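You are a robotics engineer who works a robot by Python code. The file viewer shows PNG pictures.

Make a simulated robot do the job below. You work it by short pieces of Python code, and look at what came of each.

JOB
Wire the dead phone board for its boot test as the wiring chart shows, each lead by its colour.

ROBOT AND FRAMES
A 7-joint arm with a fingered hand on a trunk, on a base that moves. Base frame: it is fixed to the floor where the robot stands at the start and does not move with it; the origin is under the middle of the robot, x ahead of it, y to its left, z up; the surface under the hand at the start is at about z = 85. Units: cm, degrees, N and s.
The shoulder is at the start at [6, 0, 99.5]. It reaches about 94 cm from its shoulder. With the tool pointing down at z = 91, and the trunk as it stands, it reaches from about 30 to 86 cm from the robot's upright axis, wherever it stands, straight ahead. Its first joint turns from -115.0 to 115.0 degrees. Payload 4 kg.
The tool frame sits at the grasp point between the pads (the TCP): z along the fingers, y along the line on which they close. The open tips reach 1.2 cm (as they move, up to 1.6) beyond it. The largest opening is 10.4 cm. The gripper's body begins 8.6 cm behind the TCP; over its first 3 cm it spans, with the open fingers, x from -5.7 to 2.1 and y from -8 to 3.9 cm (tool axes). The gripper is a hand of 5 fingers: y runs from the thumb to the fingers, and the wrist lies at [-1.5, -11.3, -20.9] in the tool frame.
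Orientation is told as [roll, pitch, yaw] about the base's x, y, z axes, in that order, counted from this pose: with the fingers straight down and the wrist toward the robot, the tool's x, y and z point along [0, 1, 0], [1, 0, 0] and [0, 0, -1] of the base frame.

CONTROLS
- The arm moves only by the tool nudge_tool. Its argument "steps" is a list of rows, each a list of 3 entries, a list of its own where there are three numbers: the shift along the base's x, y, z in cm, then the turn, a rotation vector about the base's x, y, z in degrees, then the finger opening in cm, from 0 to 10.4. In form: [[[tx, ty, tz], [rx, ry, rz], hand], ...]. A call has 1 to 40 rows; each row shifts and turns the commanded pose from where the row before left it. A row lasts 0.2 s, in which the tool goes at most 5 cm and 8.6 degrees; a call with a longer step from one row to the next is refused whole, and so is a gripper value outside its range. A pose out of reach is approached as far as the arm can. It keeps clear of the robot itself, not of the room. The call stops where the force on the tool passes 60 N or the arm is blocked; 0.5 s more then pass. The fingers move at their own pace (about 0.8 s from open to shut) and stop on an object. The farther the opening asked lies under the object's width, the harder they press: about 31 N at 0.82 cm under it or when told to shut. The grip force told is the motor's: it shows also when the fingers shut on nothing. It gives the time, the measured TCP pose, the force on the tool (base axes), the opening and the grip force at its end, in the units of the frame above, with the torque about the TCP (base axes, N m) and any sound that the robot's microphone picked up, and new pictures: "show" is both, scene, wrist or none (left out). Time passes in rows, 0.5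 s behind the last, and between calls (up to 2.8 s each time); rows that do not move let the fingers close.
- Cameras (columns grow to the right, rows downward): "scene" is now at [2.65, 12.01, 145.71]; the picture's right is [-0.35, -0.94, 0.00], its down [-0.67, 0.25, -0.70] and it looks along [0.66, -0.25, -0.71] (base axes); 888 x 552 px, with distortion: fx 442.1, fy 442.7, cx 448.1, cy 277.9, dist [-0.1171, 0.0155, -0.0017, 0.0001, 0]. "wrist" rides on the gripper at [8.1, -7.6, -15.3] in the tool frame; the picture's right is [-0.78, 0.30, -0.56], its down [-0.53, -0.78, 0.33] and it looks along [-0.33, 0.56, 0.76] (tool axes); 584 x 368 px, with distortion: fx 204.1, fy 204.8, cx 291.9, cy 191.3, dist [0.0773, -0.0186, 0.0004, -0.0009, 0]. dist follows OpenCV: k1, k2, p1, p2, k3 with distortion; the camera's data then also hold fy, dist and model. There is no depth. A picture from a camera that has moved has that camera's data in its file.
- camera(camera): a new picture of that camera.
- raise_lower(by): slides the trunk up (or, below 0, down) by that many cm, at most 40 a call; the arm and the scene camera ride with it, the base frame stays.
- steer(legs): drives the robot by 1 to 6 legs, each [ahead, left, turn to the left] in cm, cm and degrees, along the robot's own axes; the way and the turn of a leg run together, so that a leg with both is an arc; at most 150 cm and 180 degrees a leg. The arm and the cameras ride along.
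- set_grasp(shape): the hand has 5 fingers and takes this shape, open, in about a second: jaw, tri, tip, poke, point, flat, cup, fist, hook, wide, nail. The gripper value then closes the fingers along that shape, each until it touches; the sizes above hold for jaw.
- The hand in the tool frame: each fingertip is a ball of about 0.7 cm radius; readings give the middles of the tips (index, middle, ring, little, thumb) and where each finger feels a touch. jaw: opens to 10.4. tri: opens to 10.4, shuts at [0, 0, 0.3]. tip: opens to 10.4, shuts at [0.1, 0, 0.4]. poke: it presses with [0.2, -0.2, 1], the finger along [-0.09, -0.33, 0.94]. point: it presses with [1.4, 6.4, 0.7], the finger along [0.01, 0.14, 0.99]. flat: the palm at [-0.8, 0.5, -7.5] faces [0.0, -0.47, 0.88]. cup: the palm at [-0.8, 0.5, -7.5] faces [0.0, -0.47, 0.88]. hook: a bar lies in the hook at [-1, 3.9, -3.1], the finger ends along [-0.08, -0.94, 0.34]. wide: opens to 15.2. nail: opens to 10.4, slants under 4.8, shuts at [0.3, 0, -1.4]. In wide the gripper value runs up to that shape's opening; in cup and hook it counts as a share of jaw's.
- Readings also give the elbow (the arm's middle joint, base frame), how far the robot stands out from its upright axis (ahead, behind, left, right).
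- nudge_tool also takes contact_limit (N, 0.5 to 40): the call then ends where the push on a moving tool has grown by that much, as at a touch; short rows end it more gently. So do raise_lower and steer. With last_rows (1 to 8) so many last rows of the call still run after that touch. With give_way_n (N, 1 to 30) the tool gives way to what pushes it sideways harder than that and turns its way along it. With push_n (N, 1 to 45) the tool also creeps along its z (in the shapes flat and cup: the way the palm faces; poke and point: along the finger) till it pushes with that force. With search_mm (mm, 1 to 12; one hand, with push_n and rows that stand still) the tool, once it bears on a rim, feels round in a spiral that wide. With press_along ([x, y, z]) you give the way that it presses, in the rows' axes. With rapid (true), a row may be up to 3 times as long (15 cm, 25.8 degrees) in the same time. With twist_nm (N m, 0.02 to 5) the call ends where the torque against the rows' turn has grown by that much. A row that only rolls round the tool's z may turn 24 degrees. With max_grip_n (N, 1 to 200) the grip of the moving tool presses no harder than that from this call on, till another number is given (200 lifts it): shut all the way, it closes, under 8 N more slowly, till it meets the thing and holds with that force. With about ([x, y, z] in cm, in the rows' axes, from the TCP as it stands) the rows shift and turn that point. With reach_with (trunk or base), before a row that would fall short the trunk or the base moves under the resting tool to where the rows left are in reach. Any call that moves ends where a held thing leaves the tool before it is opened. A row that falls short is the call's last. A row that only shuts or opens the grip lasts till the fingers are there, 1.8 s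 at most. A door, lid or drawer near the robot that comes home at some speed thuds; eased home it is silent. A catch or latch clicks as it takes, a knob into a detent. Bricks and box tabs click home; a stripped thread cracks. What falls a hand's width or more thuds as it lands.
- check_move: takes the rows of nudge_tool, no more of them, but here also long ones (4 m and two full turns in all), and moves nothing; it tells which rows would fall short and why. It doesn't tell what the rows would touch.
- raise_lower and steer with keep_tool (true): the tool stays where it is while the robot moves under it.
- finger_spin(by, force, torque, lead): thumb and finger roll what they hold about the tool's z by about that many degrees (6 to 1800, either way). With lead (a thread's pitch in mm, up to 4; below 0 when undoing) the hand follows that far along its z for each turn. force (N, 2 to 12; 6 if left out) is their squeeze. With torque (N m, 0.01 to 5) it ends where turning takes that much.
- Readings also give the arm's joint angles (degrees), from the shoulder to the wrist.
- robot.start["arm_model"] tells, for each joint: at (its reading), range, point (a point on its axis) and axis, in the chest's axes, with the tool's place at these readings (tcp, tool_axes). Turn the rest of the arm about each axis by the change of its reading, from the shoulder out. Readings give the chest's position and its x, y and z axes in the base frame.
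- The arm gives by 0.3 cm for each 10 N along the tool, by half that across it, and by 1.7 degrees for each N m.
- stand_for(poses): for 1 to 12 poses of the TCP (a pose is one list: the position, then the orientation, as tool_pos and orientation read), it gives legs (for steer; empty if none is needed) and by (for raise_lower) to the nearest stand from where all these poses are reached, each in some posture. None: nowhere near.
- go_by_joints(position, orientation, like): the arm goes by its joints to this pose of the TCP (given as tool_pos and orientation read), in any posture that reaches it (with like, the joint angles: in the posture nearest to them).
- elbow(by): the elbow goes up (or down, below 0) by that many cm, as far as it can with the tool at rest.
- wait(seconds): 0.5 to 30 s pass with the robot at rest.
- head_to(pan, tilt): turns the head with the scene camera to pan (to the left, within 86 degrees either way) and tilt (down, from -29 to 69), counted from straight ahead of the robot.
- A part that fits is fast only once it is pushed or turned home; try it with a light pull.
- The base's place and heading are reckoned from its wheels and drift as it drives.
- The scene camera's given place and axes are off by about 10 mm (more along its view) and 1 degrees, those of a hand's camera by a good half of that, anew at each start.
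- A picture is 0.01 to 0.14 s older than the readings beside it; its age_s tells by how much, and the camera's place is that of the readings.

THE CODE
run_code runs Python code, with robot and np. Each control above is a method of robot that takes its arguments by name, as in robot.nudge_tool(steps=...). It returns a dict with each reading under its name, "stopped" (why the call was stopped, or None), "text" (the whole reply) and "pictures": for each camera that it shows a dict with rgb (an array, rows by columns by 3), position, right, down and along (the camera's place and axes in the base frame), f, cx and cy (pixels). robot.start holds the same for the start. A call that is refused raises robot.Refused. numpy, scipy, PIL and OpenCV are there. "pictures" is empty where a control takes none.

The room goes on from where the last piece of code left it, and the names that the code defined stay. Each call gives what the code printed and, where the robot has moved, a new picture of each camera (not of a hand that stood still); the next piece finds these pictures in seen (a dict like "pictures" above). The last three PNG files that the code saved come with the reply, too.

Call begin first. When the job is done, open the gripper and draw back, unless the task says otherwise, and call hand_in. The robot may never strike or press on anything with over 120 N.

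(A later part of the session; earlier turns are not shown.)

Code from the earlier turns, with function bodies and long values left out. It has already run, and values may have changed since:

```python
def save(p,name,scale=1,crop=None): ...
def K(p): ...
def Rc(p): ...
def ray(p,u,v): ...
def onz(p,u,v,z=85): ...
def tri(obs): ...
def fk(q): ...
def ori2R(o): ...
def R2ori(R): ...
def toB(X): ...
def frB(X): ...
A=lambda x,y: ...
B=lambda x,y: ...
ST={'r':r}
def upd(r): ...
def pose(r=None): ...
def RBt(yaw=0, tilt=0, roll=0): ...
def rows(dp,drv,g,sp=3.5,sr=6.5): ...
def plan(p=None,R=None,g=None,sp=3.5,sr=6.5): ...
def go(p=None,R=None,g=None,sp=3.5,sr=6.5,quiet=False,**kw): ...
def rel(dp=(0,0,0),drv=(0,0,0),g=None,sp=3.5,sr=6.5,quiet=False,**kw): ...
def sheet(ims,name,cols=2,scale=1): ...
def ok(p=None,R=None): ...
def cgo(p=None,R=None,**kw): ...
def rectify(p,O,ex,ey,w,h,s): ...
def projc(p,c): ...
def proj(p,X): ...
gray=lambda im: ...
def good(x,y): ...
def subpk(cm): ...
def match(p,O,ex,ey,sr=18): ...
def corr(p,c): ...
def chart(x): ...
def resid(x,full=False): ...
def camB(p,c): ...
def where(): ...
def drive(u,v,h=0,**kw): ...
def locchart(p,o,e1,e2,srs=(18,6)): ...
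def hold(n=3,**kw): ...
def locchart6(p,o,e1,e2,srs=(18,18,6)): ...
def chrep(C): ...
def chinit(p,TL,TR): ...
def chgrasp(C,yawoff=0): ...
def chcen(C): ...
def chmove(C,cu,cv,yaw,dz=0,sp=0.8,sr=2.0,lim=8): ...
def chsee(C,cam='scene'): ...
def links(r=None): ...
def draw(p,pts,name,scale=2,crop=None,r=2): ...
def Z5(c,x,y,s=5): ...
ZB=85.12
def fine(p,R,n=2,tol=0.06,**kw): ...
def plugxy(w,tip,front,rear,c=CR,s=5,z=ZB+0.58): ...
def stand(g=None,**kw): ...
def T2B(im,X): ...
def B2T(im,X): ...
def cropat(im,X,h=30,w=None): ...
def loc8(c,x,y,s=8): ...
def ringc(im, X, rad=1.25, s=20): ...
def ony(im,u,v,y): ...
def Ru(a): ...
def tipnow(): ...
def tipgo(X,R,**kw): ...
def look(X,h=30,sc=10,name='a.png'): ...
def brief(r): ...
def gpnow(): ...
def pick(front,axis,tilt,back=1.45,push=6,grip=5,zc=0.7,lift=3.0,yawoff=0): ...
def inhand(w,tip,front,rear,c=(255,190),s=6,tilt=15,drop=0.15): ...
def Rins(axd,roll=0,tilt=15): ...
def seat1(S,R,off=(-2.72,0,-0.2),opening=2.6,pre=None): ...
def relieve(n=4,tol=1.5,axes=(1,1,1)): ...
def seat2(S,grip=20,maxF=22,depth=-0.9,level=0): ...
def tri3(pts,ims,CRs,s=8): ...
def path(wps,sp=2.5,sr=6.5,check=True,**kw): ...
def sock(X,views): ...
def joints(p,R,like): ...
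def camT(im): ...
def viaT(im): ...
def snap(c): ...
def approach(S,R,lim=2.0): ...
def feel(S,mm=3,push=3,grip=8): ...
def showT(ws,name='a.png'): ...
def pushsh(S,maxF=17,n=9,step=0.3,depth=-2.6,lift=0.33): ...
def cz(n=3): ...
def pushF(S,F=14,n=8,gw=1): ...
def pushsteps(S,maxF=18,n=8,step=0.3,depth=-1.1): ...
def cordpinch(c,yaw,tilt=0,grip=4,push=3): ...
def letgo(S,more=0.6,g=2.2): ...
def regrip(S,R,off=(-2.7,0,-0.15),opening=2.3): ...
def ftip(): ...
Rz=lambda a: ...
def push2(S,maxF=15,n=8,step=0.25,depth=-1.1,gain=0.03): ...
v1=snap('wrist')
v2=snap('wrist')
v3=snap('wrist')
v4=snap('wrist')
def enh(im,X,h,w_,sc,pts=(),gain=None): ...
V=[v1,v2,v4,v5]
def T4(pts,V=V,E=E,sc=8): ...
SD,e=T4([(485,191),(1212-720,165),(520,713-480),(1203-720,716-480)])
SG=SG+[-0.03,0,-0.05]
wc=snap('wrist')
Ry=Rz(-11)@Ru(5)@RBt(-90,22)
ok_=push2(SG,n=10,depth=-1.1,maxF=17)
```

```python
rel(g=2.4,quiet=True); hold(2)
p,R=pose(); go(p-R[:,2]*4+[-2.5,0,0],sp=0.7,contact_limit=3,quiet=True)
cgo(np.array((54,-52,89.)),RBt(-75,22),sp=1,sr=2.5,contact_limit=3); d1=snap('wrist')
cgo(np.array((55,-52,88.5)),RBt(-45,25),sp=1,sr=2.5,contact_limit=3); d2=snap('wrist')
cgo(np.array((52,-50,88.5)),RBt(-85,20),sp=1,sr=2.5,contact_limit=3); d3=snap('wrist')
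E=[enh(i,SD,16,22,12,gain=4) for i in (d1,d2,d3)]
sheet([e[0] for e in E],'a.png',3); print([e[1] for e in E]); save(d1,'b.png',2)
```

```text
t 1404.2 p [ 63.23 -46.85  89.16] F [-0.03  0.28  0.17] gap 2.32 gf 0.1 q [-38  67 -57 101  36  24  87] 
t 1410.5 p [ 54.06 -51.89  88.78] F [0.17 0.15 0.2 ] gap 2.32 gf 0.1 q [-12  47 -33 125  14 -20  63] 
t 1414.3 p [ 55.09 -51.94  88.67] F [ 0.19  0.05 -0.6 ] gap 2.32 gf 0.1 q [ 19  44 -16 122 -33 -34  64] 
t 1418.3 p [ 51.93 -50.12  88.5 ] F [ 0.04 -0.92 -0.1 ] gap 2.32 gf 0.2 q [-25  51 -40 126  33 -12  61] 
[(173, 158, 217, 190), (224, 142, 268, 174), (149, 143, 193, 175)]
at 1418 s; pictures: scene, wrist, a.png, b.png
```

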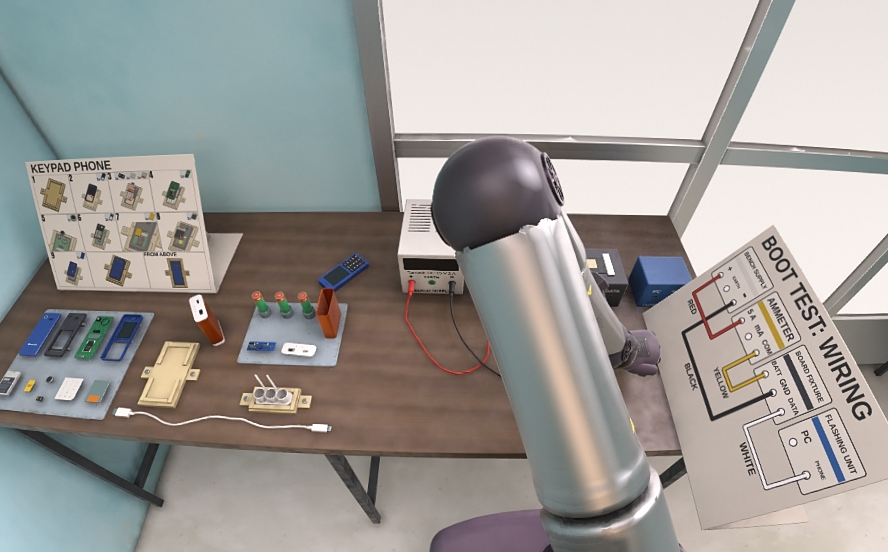

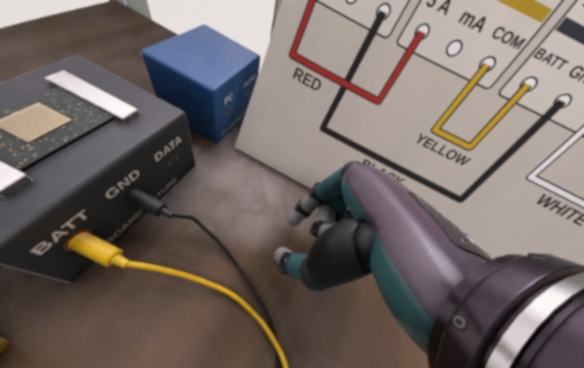

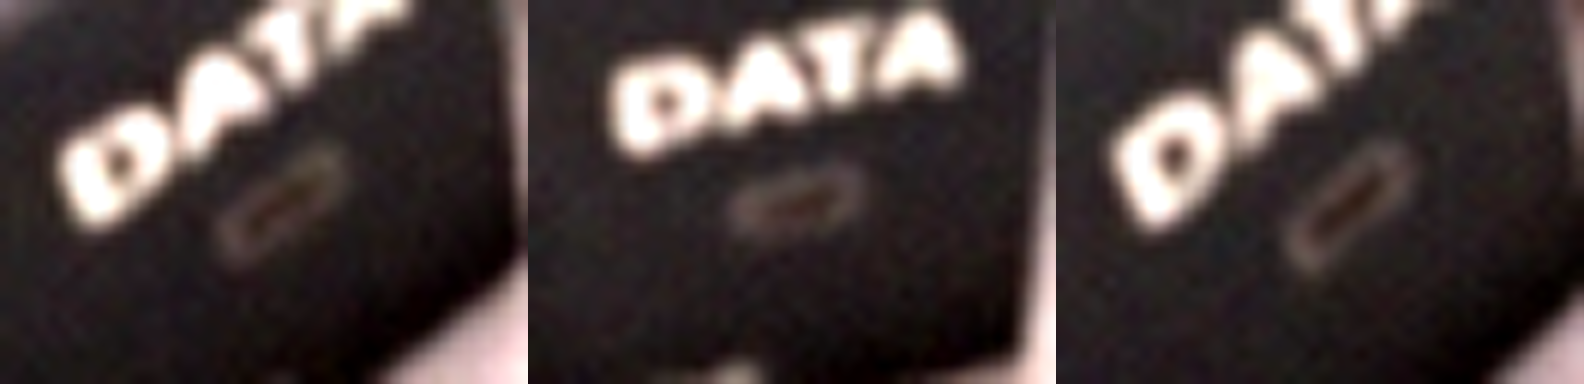

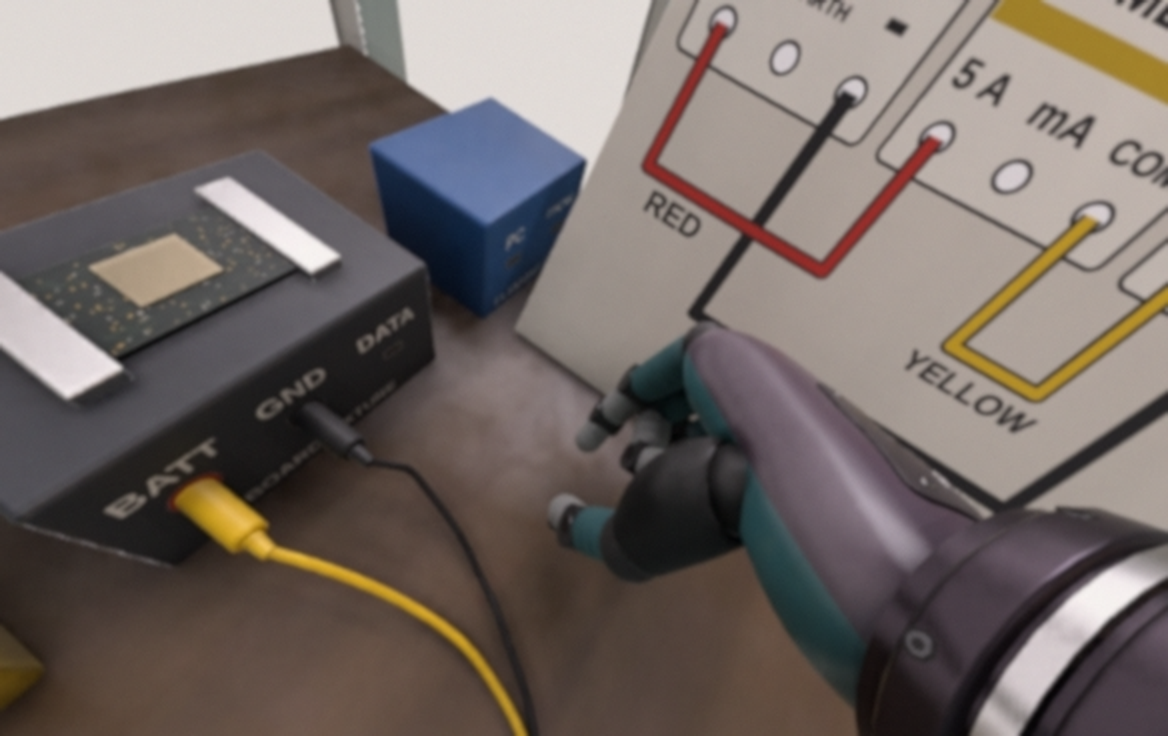

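```python
SD,e=T4([(282,209),(799-528,205),(1349-1056,206)],[d1,d2,d3],E,12); print(SD,e,SD-SG)
cgo(np.array((50,-45,100.)),RBt(-60,15),sp=2,sr=4)
cgo(np.array((50,-50,108.)),RBt(0,5),sp=2,sr=5)
upd(robot.set_grasp(shape='nail')); rel(g=2.2,quiet=True)
s0=snap('scene')
drive(-4,-8,0)
s=snap('scene'); save(s,'a.png',2); print(pose()[0],links())
```

```text
[ 64.75 -51.34  89.23] [0.1, 0.2, 0.1] [-0.48 -4.26  0.53]
t 1420.3 p [ 49.96 -44.98  99.98] F [ 0.69 -0.64 -0.1 ] gap 2.32 gf 0.1 q [-42  23 -59 134  16  -1  41] 
t 1423.7 p [ 49.87 -50.07 108.08] F [0.84 0.33 0.7 ] gap 2.32 gf 0.0 q [102  25  77 119  -3  24 -29] 
base (array([-3.96, -8.1 ]), -0.3000000000000007) None
[ 40.14 -24.91 108.04] [[  2.22  -8.25 105.05]
 [  2.22  -8.24 115.05]
 [  1.31 -12.54 124.59]
 [ -0.8  -22.56 146.85]
 [  8.6  -24.35 141.04]
 [ 28.58 -28.16 128.68]
 [ 32.82 -27.71 123.13]]
at 1430 s; pictures: scene, wrist, a.png
```

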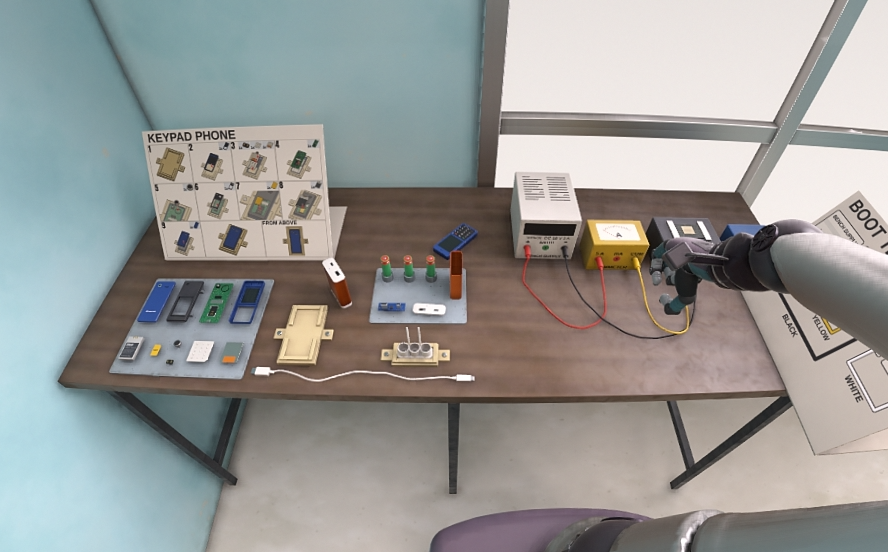

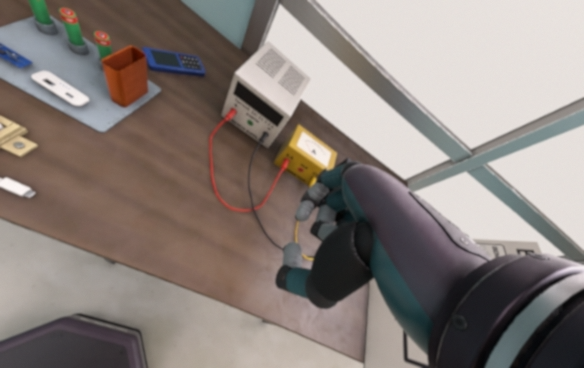

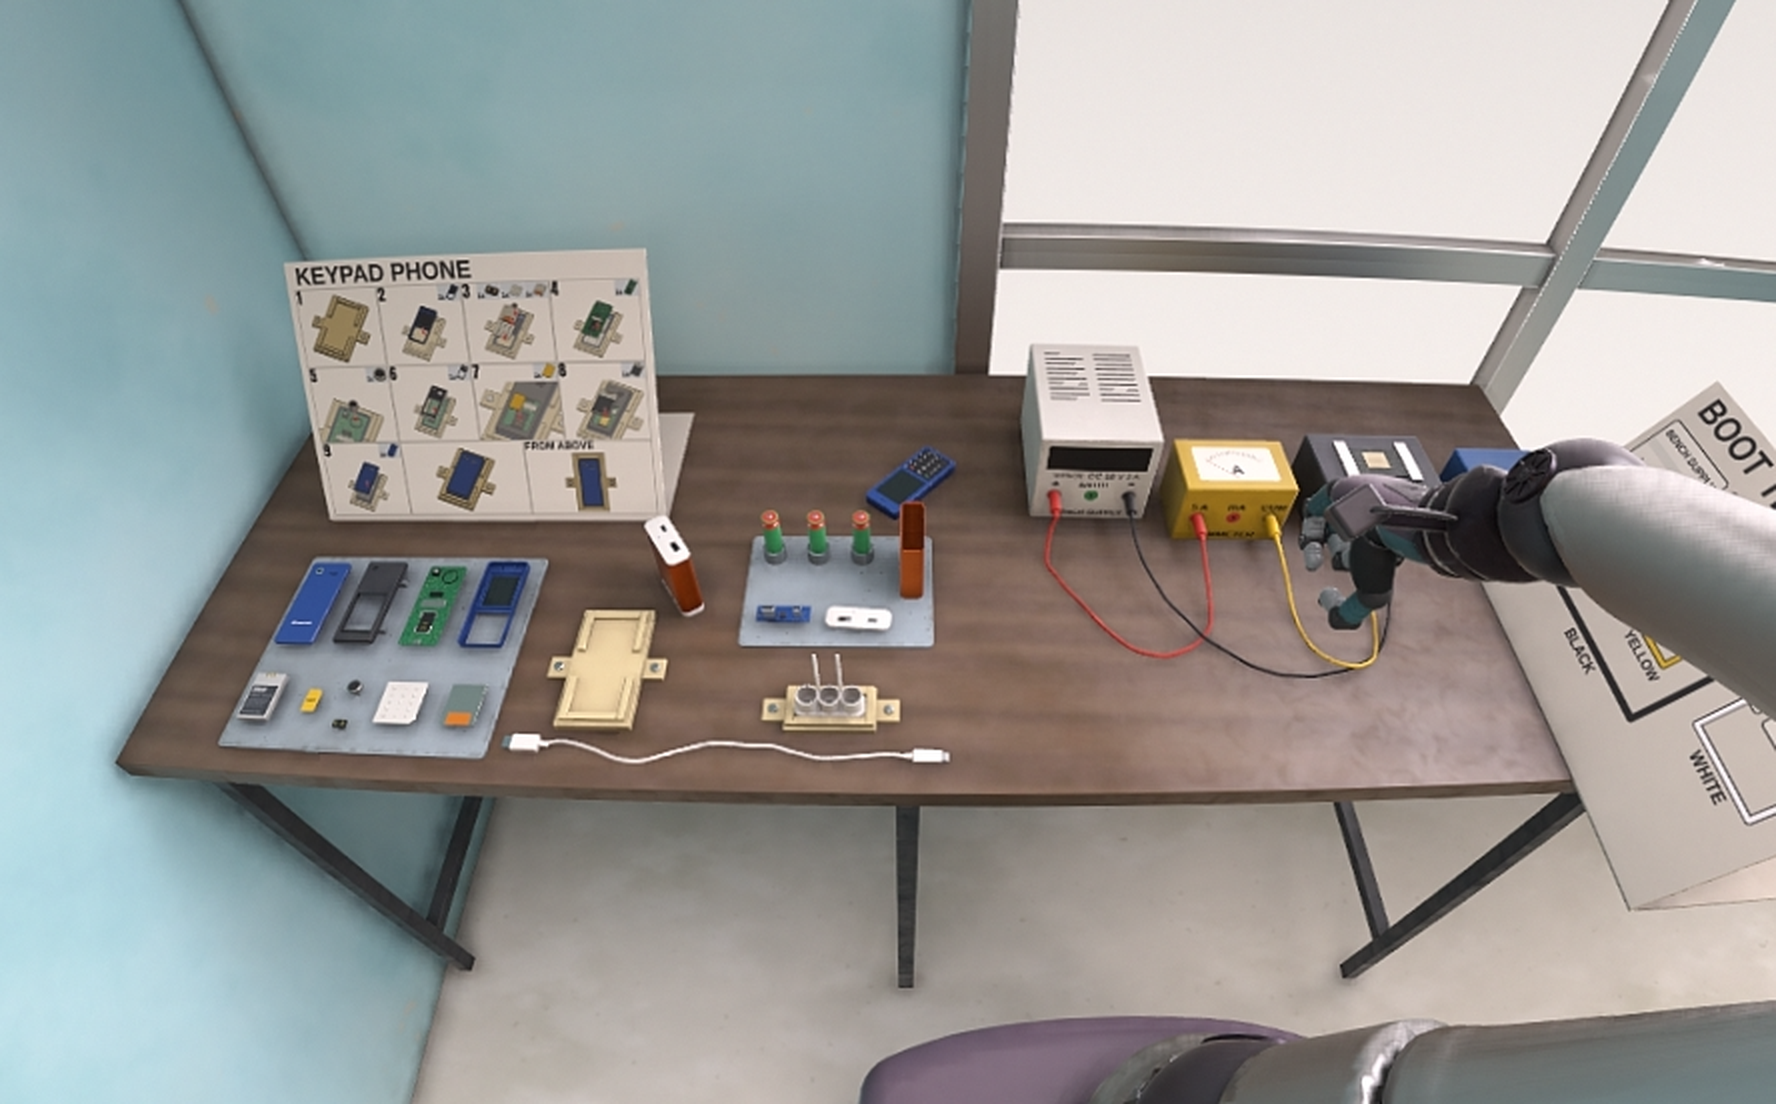

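```python
SD=SG+[-0.1,-4.45,0.05]
R=RBt(0,0)
joints(np.array([41,-6,104.]),R,[-10,25,-10,125,0,-5,15])
cgo([39,-1,92],R,sp=1.5); w1=snap('wrist'); print(links())
X=np.array([38.5,3.5,85.5]); c1=cropat(w1,X,45,60); print(c1); save(draw(w1,[],None,10,c1),'a.png')
```

```text
t 1435.1 p [ 41.    -6.05 103.93] F [-0.42 -0.73  0.  ] gap 2.17 gf 0.1 q [-17   5 -16 131   7   7  -5] 
t 1437.5 p [39.17 -0.85 92.08] F [-0.03 -1.04  0.6 ] gap 2.23 gf 0.1 q [-22  27 -10 136  12 -19   1] 
[[  2.27  -8.12 105.05]
 [  2.27  -8.11 115.05]
 [  6.68  -6.37 124.43]
 [ 16.98  -2.32 146.29]
 [ 20.41  -2.38 135.63]
 [ 27.69  -2.5  112.97]
 [ 31.9   -2.48 107.37]]
(163, 188, 283, 278)
at 1437 s; pictures: scene, wrist, a.png
```

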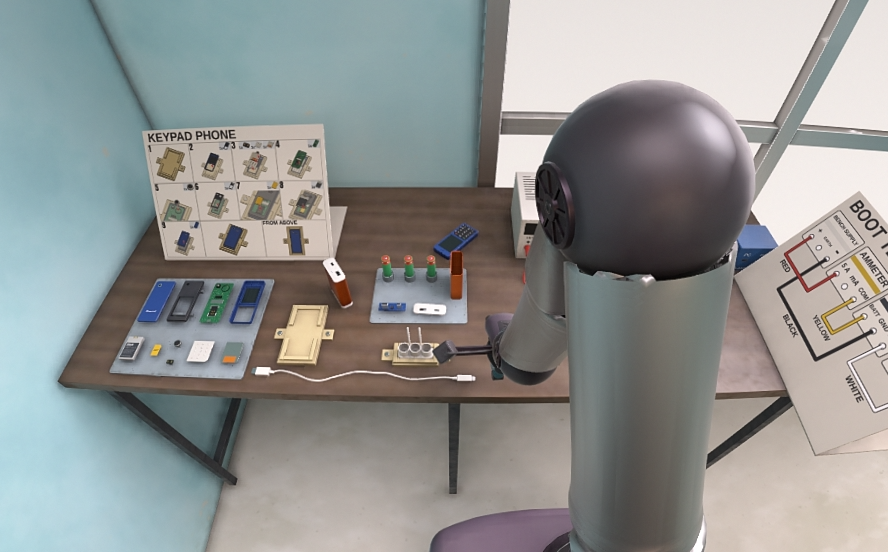

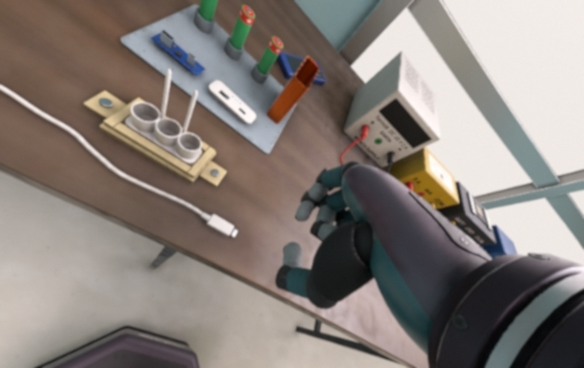

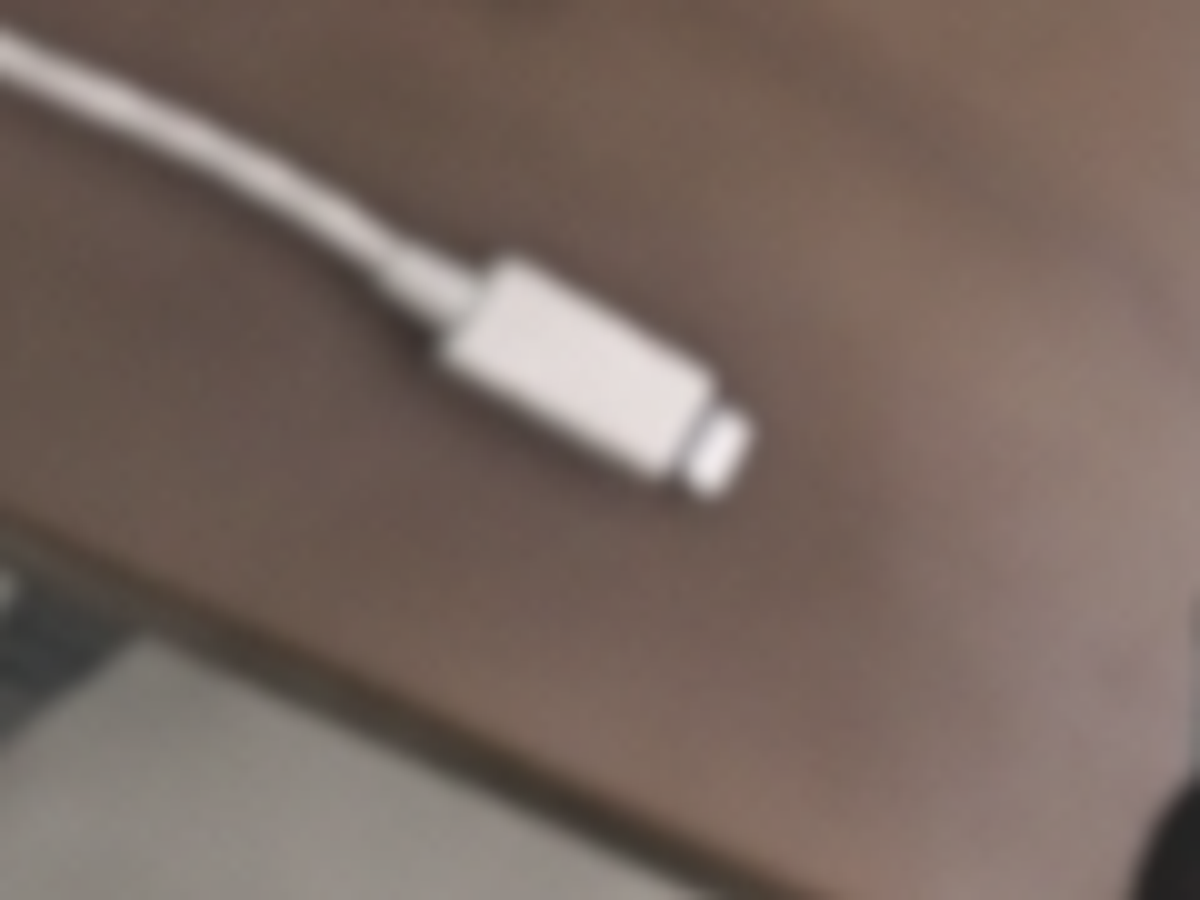

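```python
def pz(im,c,sc,x,y,z): return onz(im,c[0]+(x+.5)/sc-.5,c[1]+(y+.5)/sc-.5,z)
Q=[pz(w1,c1,10,x,y,ZB+z) for x,y,z in [(508,255,.7),(718,380,.7),(660,482,.7),(440,350,.7),(757,425,.45),(715,502,.45),(395,258,.35)]]
for q in Q: print(q)
print(np.linalg.norm(Q[0]-Q[1]),np.linalg.norm(Q[1]-Q[2]),np.linalg.norm(Q[4]-Q[5]), pz(w1,c1,10,400,720,ZB))
front=(Q[1]+Q[2])/2; rear=(Q[0]+Q[3])/2
# pin along tool -x : pass the rear as "front"
W=pick(rear,rear-front,tilt=3,back=1.3,push=4,grip=6,lift=1.0)
```

```text
[39.81  5.53 85.82]
[39.7   2.9  85.82]
[38.42  2.94 85.82]
[38.59  5.61 85.82]
[39.56  2.21 85.57]
[38.58  2.24 85.57]
[39.34  6.45 85.47]
2.63507202216345 1.28277546901746 0.9756239264552982 [35.43  3.98 85.12]
t 1441.3 p [38.98  4.04 84.55] F [-0.48 -0.13  0.3 ] gap 2.23 gf 0.0 q [-26  44  -4 131  19 -32   8] 
t 1443.5 p [39.12  4.08 84.26] F [-0.51  0.05  3.6 ] gap 2.2 gf 0.0 q [-26  45  -4 131  19 -32   8]  touch: [[0.53, 1.47, -0.75], -, -, -, [-0.13, -1.74, -0.69]]
pinch pt err [-0.08  0.03 -0.08]
t 1445.4 p [39.14  4.11 84.23] F [ 0.5 -0.4  3.6] gap 0.86 gf 5.6 q [-26  45  -4 131  19 -32   8]  touch: [[0.28, 0.76, -0.85], -, -, -, [0.13, -0.81, -1.36]]
t 1446.4 p [39.13  4.13 85.09] F [-0.28 -0.49  0.4 ] gap 0.75 gf 5.7 q [-26  43  -5 131  19 -31   7]  touch: [[0.17, 0.54, -0.96], -, -, -, [0.22, -0.75, -1.15]]
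[0.35, 1.01, -1.25] [0.34, -1.28, -1.43]
at 1446 s; pictures: scene, wrist, a.png
```

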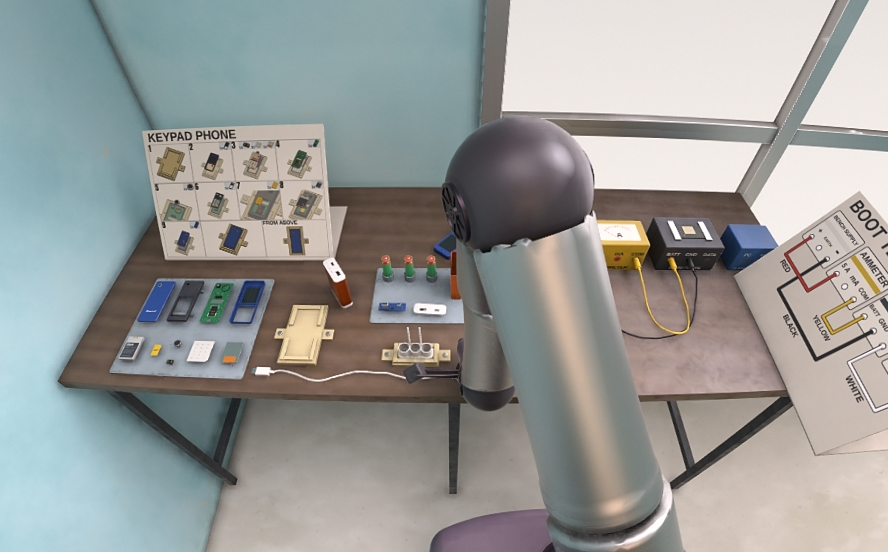

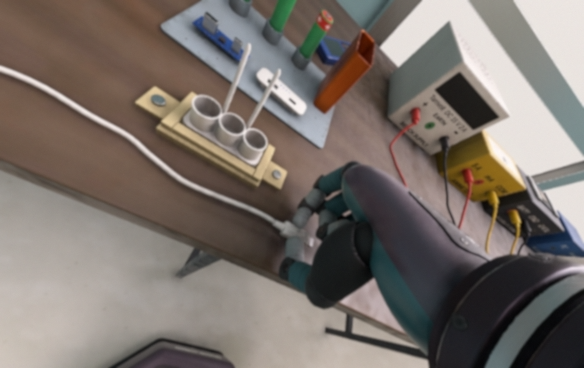

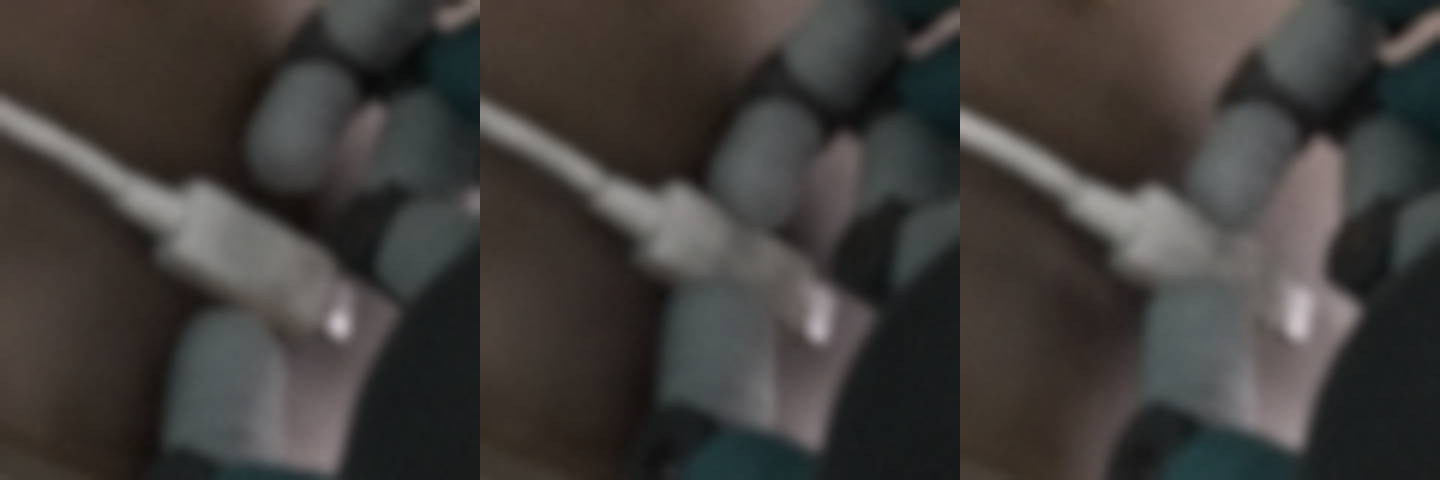

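```python
print([onz(s,x/2,y/2,ZB+.2) for x,y in [(1310,678),(1250,665),(1370,662),(1383,635),(1165,657),(1350,665)]])
SS=[]
for d in [(0.6,-9,0.2),(0.5,-9,0),(0.2,-9,0)]:
    p,R=pose()
    r=cgo(p+d,R,sp=0.8); SS.append(snap('scene'))
    if r['stopped'] or r['finger_gap']<0.4: break
sheet([draw(i,[],None,2.5,(230,300,650,430)) for i in SS],'a.png',1); print(links())
```

```text
[array([ 46.53, -34.98,  85.32]), array([ 48.3 , -29.12,  85.32]), array([ 48.22, -42.07,  85.32]), array([ 51.56, -44.76,  85.32]), array([ 49.54, -20.51,  85.32]), array([ 47.94, -39.77,  85.32])]
t 1449.1 p [39.67 -5.01 85.2 ] F [-0.76  0.52 -0.2 ] gap 0.75 gf 6.5 q [ -6  42  -4 134  -2 -33  10]  touch: [[0.18, 0.52, -0.94], -, -, -, [0.15, -0.76, -1.07]]
t 1452.0 p [ 40.25 -14.04  85.43] F [-0.56  0.16 -0.2 ] gap 0.73 gf 6.5 q [ 14  42  -3 131 -25 -32  14]  touch: [[0.12, 0.5, -1.08], -, -, -, [0.19, -0.79, -1.27]]
t 1455.4 p [ 40.41 -23.11  85.51] F [ 0.42  0.73 -0.5 ] gap 0.73 gf 6.3 q [ 32  44   0 124 -47 -28  21]  touch: [[0.11, 0.41, -0.99], -, -, -, [0.26, -0.76, -1.33]]
[[  2.21  -8.06 105.15]
 [  2.22  -8.06 115.15]
 [  8.35 -11.9  122.77]
 [ 22.64 -20.87 140.53]
 [ 24.63 -22.22 129.59]
 [ 28.85 -25.08 106.35]
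 [ 33.08 -24.95 100.77]]
at 1455 s; pictures: scene, wrist, a.png
```

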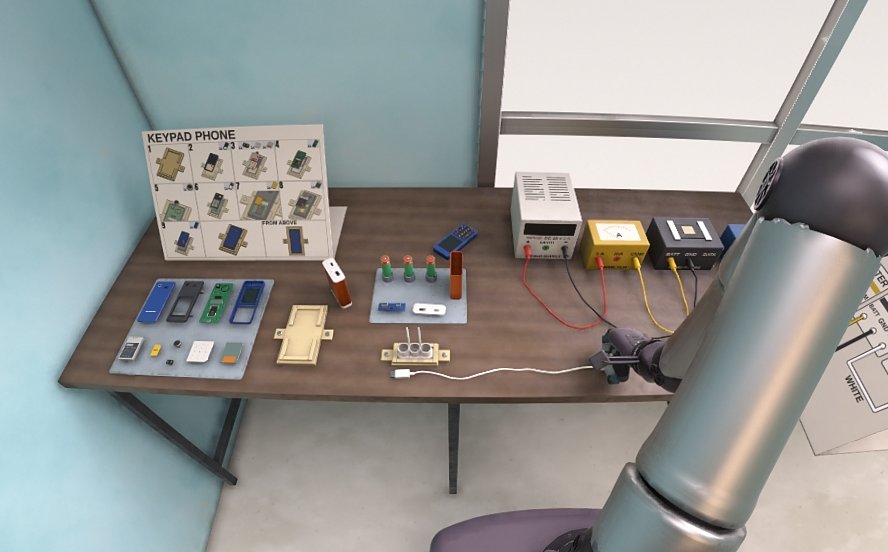

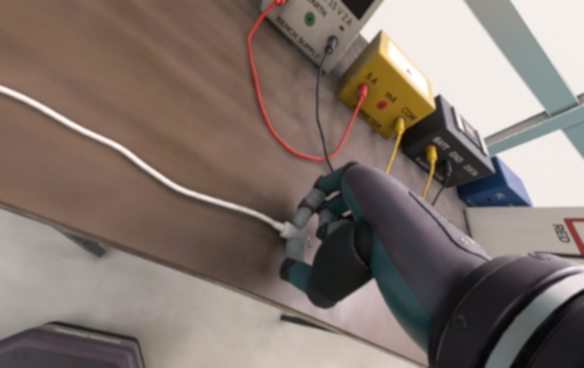

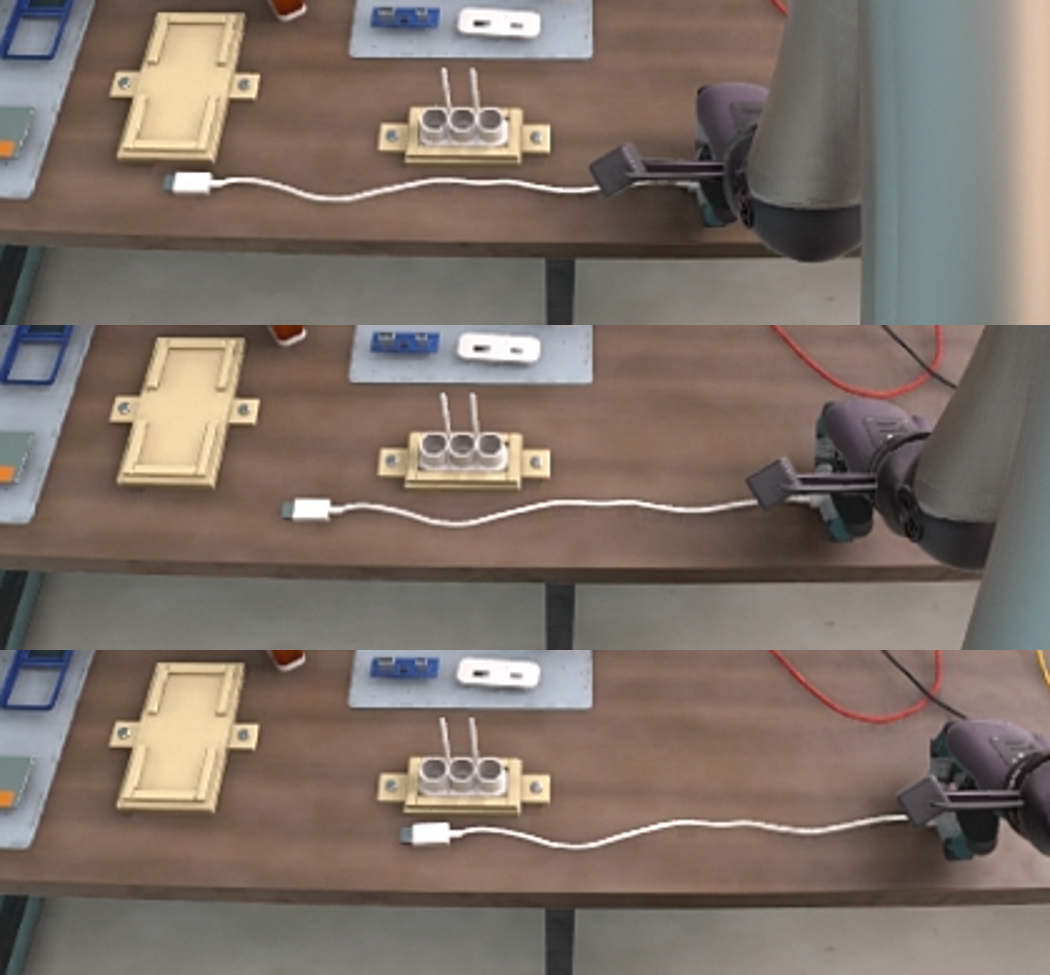

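```python
drive(-3,-36,0,keep_tool=True); print(pose()[0],links(),ST['r']['finger_gap'])
SS=[]
for q,yw in [((41,-34,85.4),0),((42,-45,85.4),10),((45,-50.5,85.4),50)]:
    r=cgo(np.array(q),RBt(yw,3),sp=0.8,sr=3); SS.append(snap('scene'))
    if r['stopped'] or r['finger_gap']<0.4: break
sheet([draw(i,[],None,2,(230,270,730,430)) for i in SS],'a.png',1); print(links())
```

```text
base (array([ -3.02, -35.93]), 0.09999999999999964) None
[ 40.35 -23.02  85.49] [[  3.24 -35.85 105.01]
 [  3.25 -35.85 115.01]
 [  9.56 -32.61 122.76]
 [ 24.27 -25.06 140.84]
 [ 25.74 -25.03 129.74]
 [ 28.85 -24.97 106.15]
 [ 33.07 -24.87 100.55]] 0.68
t 1464.9 p [ 40.98 -34.09  85.27] F [-0.52  0.79 -0.1 ] gap 0.67 gf 6.1 q [ -1  42  -3 133  -8 -33   9]  touch: [[0.13, 0.37, -0.9], -, -, -, [0.31, -0.76, -1.18]]
t 1468.3 p [ 42.07 -44.88  85.39] F [ 0.17 -0.26  0.2 ] gap 0.7 gf 5.7 q [ 29  43   4 125 -51 -27  17]  touch: [[0.17, 0.43, -0.97], -, -, -, [0.2, -0.8, -1.08]]
t 1471.8 p [ 44.79 -50.35  85.39] F [ 0.31  0.39 -0.6 ] gap 0.7 gf 5.7 q [  35   51    0  100 -122  -45   48]  touch: [[0.0, 0.37, -0.93], -, -, -, [0.08, -0.75, -1.04]]
[[  3.26 -36.06 105.  ]
 [  3.26 -36.06 115.  ]
 [ 10.   -40.71 121.58]
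 [ 25.72 -51.58 136.92]
 [ 30.18 -54.61 127.1 ]
 [ 39.66 -61.02 106.23]
 [ 42.12 -57.58 100.65]]
at 1472 s; pictures: scene, wrist, a.png
```

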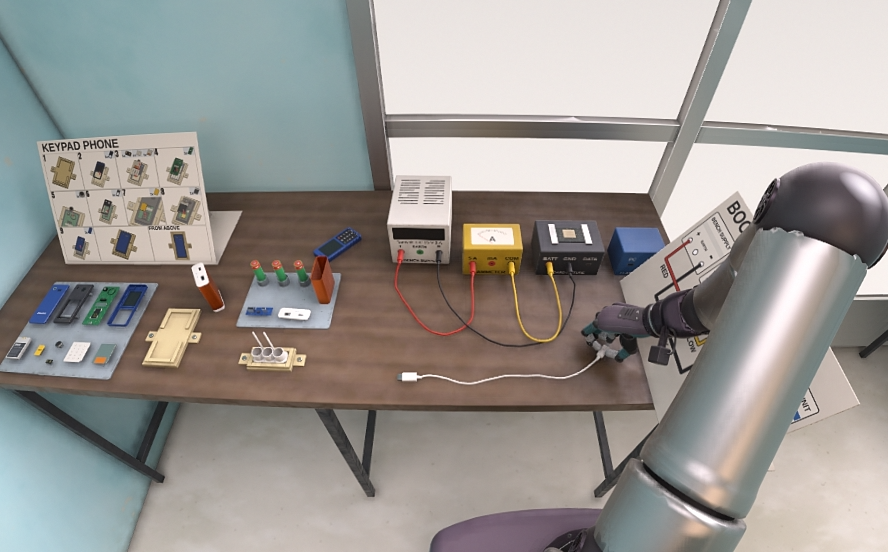

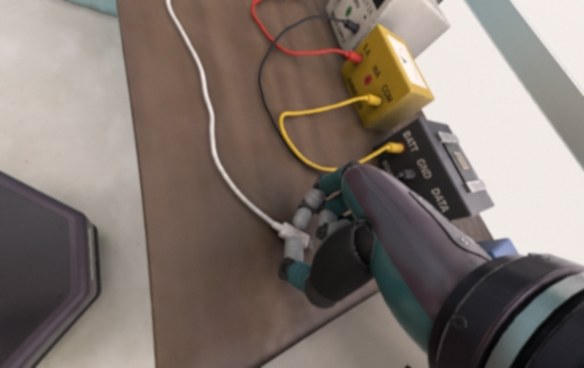

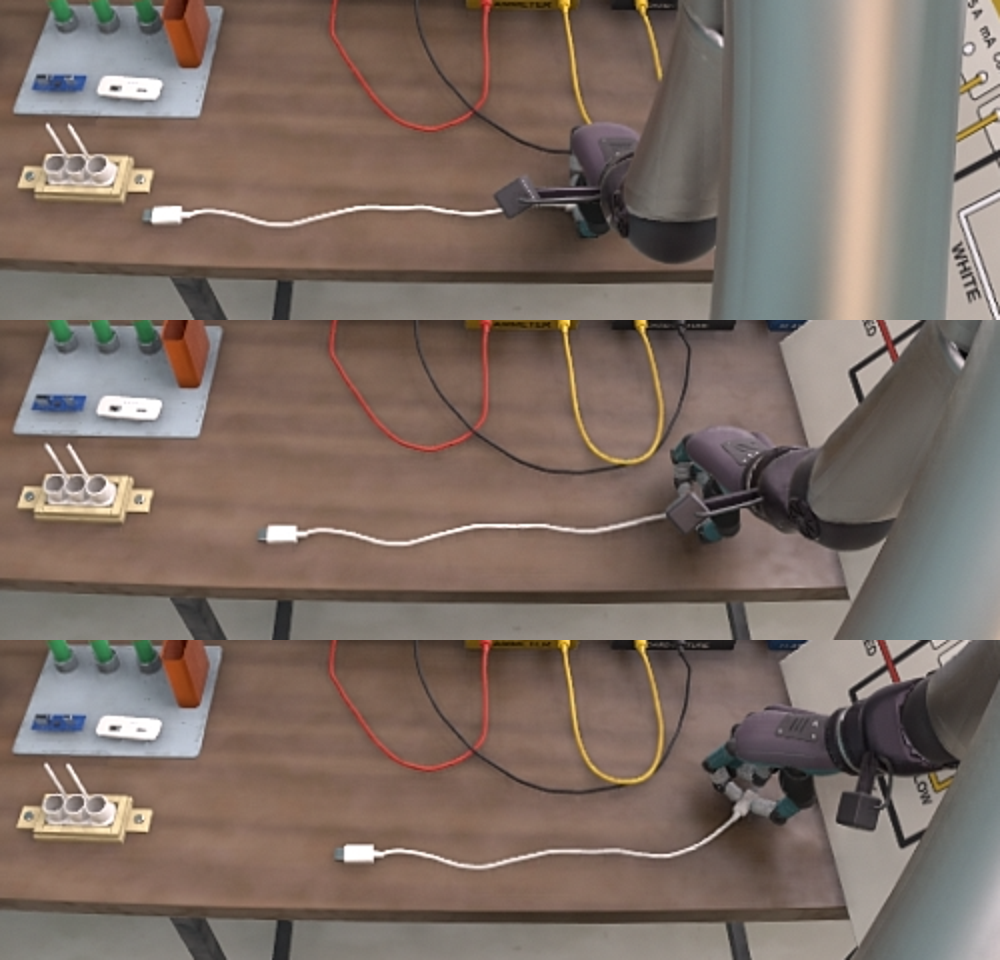

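```python
r=cgo(np.array((51.5,-51.7,85.4)),RBt(78,3),sp=0.6,sr=2.5,contact_limit=3); print(links())
r=rel([0,0,-1.5],sp=0.2,contact_limit=1.5)
wa=snap('wrist')
rel([0,0,0.1],g=2.3,quiet=True); hold(2); rel([0,0,4],sp=0.6,quiet=True)
w=snap('wrist'); s=snap('scene')
sheet([draw(i,[],None,4,(200,150,380,300)) for i in (wa,w)],'a.png',2); save(draw(s,[],None,3,(380,200,720,430)),'b.png')
```

```text
t 1475.2 p [ 51.59 -51.9   85.55] F [-0.84  0.81 -0.8 ] gap 0.7 gf 6.1 q [  28   63   -2   72 -140  -67   50]  touch: [[-0.05, 0.41, -0.82], -, -, -, [-0.02, -0.75, -1.0]]
[[  3.25 -35.91 105.26]
 [  3.26 -35.92 115.26]
 [ 11.5  -40.36 120.02]
 [ 30.72 -50.74 131.12]
 [ 37.43 -54.84 123.14]
 [ 51.69 -63.54 106.19]
 [ 52.28 -59.33 100.62]]
t 1477.0 p [ 51.66 -51.74  84.72] F [-0.16 -0.56 -0.4 ] gap 0.72 gf 5.5 q [  28   64   -2   72 -139  -66   49] stopped in row 6: the force on the tool changed by as much as was asked touch: [[0.07, 0.44, -0.81], -, -, -, [0.0, -0.84, -1.04]]
t 1478.6 p [ 51.62 -51.87  84.71] F [ 0.09  0.1  -0.05] gap 2.34 gf 0.0 q [  28   64   -2   72 -139  -66   49]
at 1480 s; pictures: scene, wrist, a.png, b.png
```

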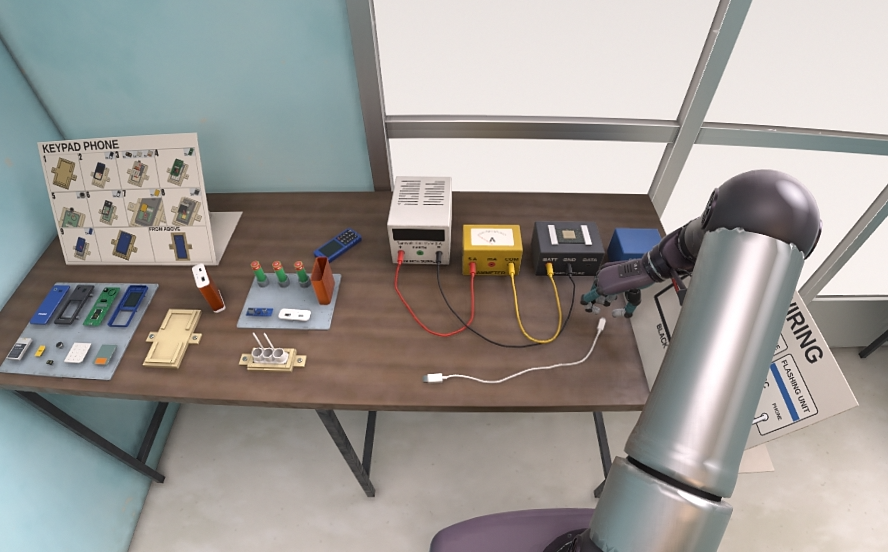

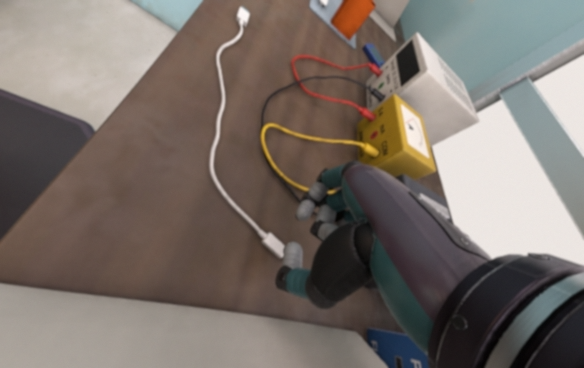

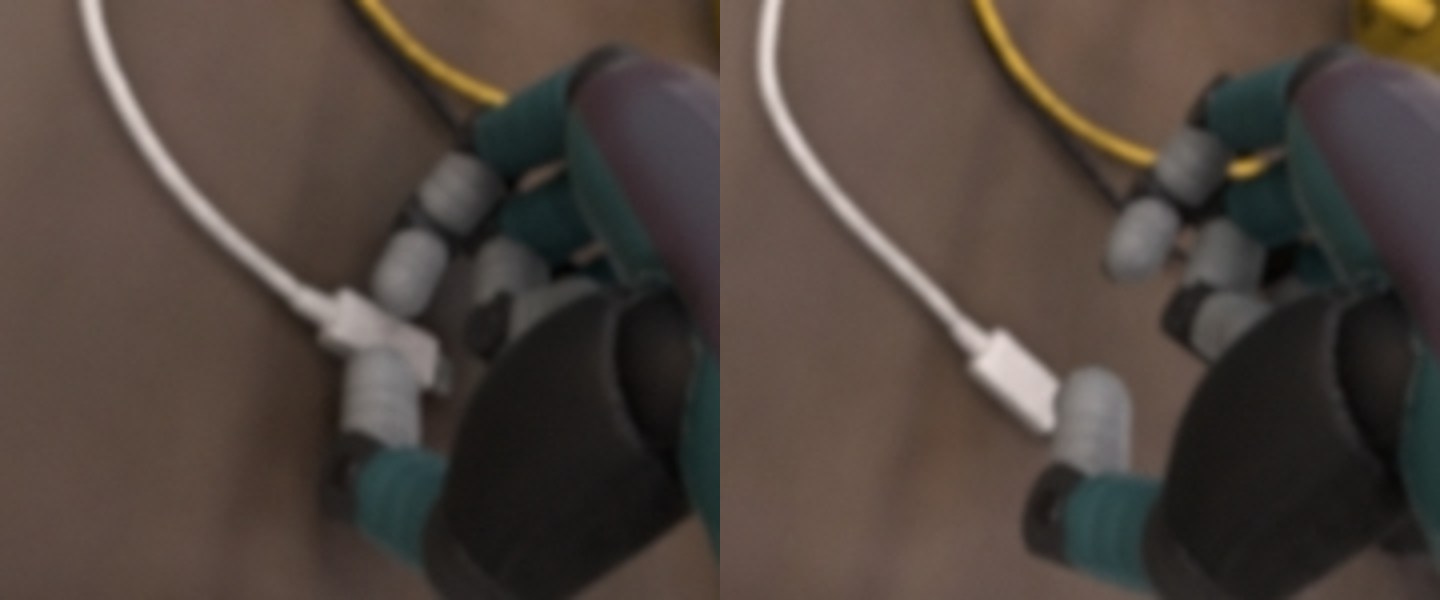

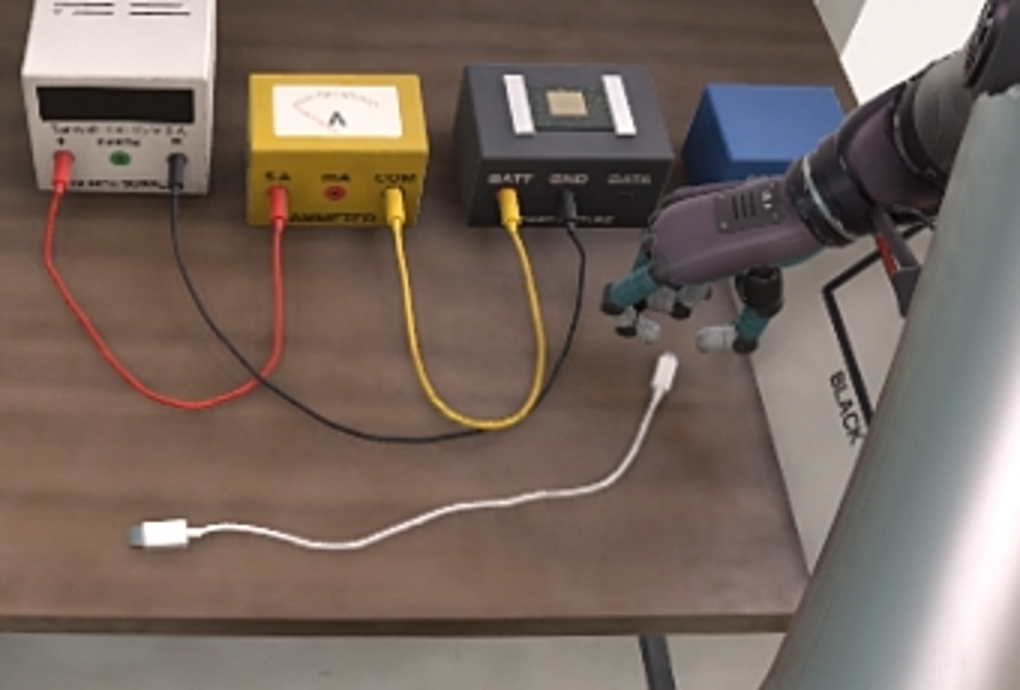

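```python
cgo(np.array((48,-42,100.)),RBt(70,3),sp=2,sr=4)
cgo(np.array((46,-36,106.)),RBt(20,3),sp=2,sr=5)
joints(np.array([46,-38,106.]),RBt(-50,10),[-30,25,-30,120,0,5,65])
drive(6,-34,0,keep_tool=True); print(links())
cgo(np.array((50,-42,92.)),RBt(-45,20),sp=1.5,sr=3); v1=snap('wrist')
cgo(np.array((55,-51,89.5)),RBt(-40,22),sp=1,sr=2.5,contact_limit=3); v2=snap('wrist')
cgo(np.array((52,-50,88.5)),RBt(-85,20),sp=1,sr=2.5,contact_limit=3); v3=snap('wrist')
cgo(np.array((54,-46,92.)),RBt(-80,20),sp=1,sr=2.5,contact_limit=3); v4=snap('wrist')
V=[v1,v2,v3,v4]
E=[enh(i,SD,18,26,12,gain=4) for i in V]
sheet([e[0] for e in E],'a.png',2); print([e[1] for e in E])
```

```text
t 1482.5 p [ 47.96 -41.96  99.93] F [ 0.64 -0.45 -1.  ] gap 2.34 gf 0.0 q [  19   35   -4   96 -135  -62   62] 
t 1485.6 p [ 45.88 -36.02 106.12] F [ 0.04  0.63 -1.2 ] gap 2.34 gf 0.1 q [   5   12   -7  119 -126  -28  105] 
Traceback (most recent call last):
  File "code189", line 3, in <module>
    joints(np.array([46,-38,106.]),RBt(-50,10),[-30,25,-30,120,0,5,65])
    ~~~~~~^^^^^^^^^^^^^^^^^^^^^^^^^^^^^^^^^^^^^^^^^^^^^^^^^^^^^^^^^^^^^
  File "code84", line 9, in joints
    r=upd(robot.go_by_joints(position=list(map(float,frB(p))),orientation=list(map(float,R2ori(RB@R))),like=like)); brief(r); return r
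          ~~~~~~~~~~~~~~~~~~^^^^^^^^^^^^^^^^^^^^^^^^^^^^^^^^^^^^^^^^^^^^^^^^^^^^^^^^^^^^^^^^^^^^^^^^^^^^^^^^^^^^^
Refused: it found no way there; nothing moved
at 1486 s; pictures: scene, wrist
```

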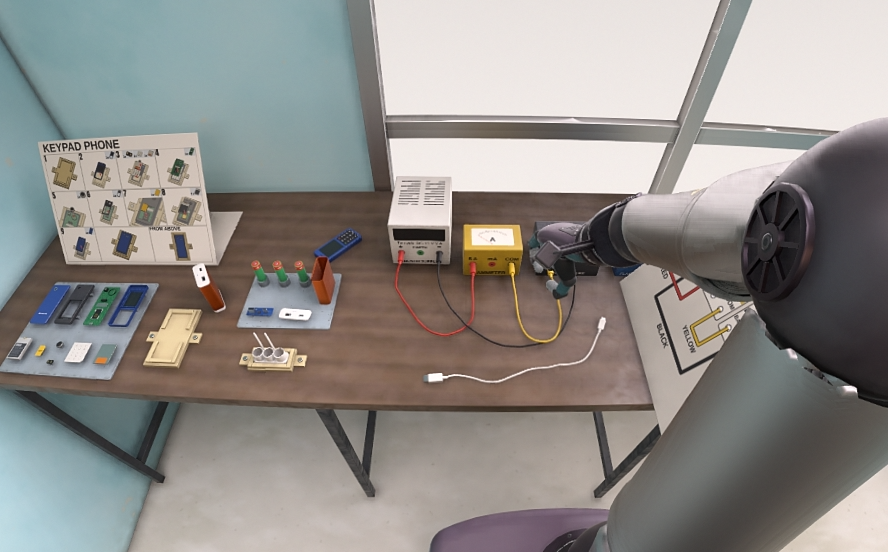

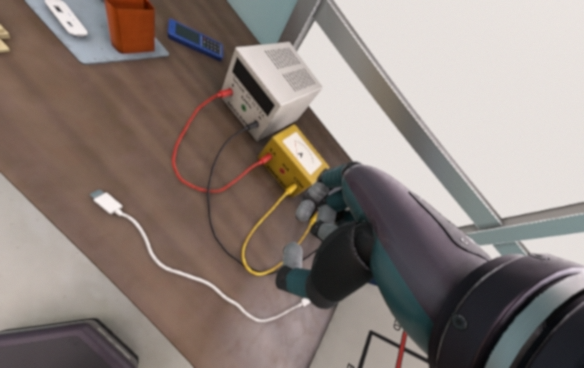

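```python
cgo(np.array((42,-36,94.)),RBt(20,3),sp=1.5,sr=4)
cgo(np.array((42,-36,94.)),RBt(-10,3),sp=1.5,sr=3)
cgo(np.array((46,-38,94.)),RBt(-45,10),sp=1.5,sr=3); print(links())
```

```text
t 1487.8 p [ 42.26 -36.08  93.62] F [-0.34  0.12  0.1 ] gap 2.34 gf 0.0 q [ 14  27   2 130 -71 -22  43] 
t 1490.5 p [ 41.82 -35.9   94.23] F [-0.19 -0.05  0.5 ] gap 2.34 gf 0.1 q [-17  24 -20 134 -16 -15  29] 
t 1493.5 p [ 46.05 -38.16  93.88] F [ 0.3  -0.75  0.9 ] gap 2.34 gf 0.1 q [-41  36 -42 127  20  -6  39] 
[[  3.25 -35.81 105.35]
 [  3.26 -35.81 115.35]
 [  7.94 -31.68 123.8 ]
 [ 18.87 -22.05 143.51]
 [ 23.84 -25.73 134.17]
 [ 34.39 -33.52 114.31]
 [ 38.08 -35.86 108.83]]
at 1493 s; pictures: scene, wrist
```

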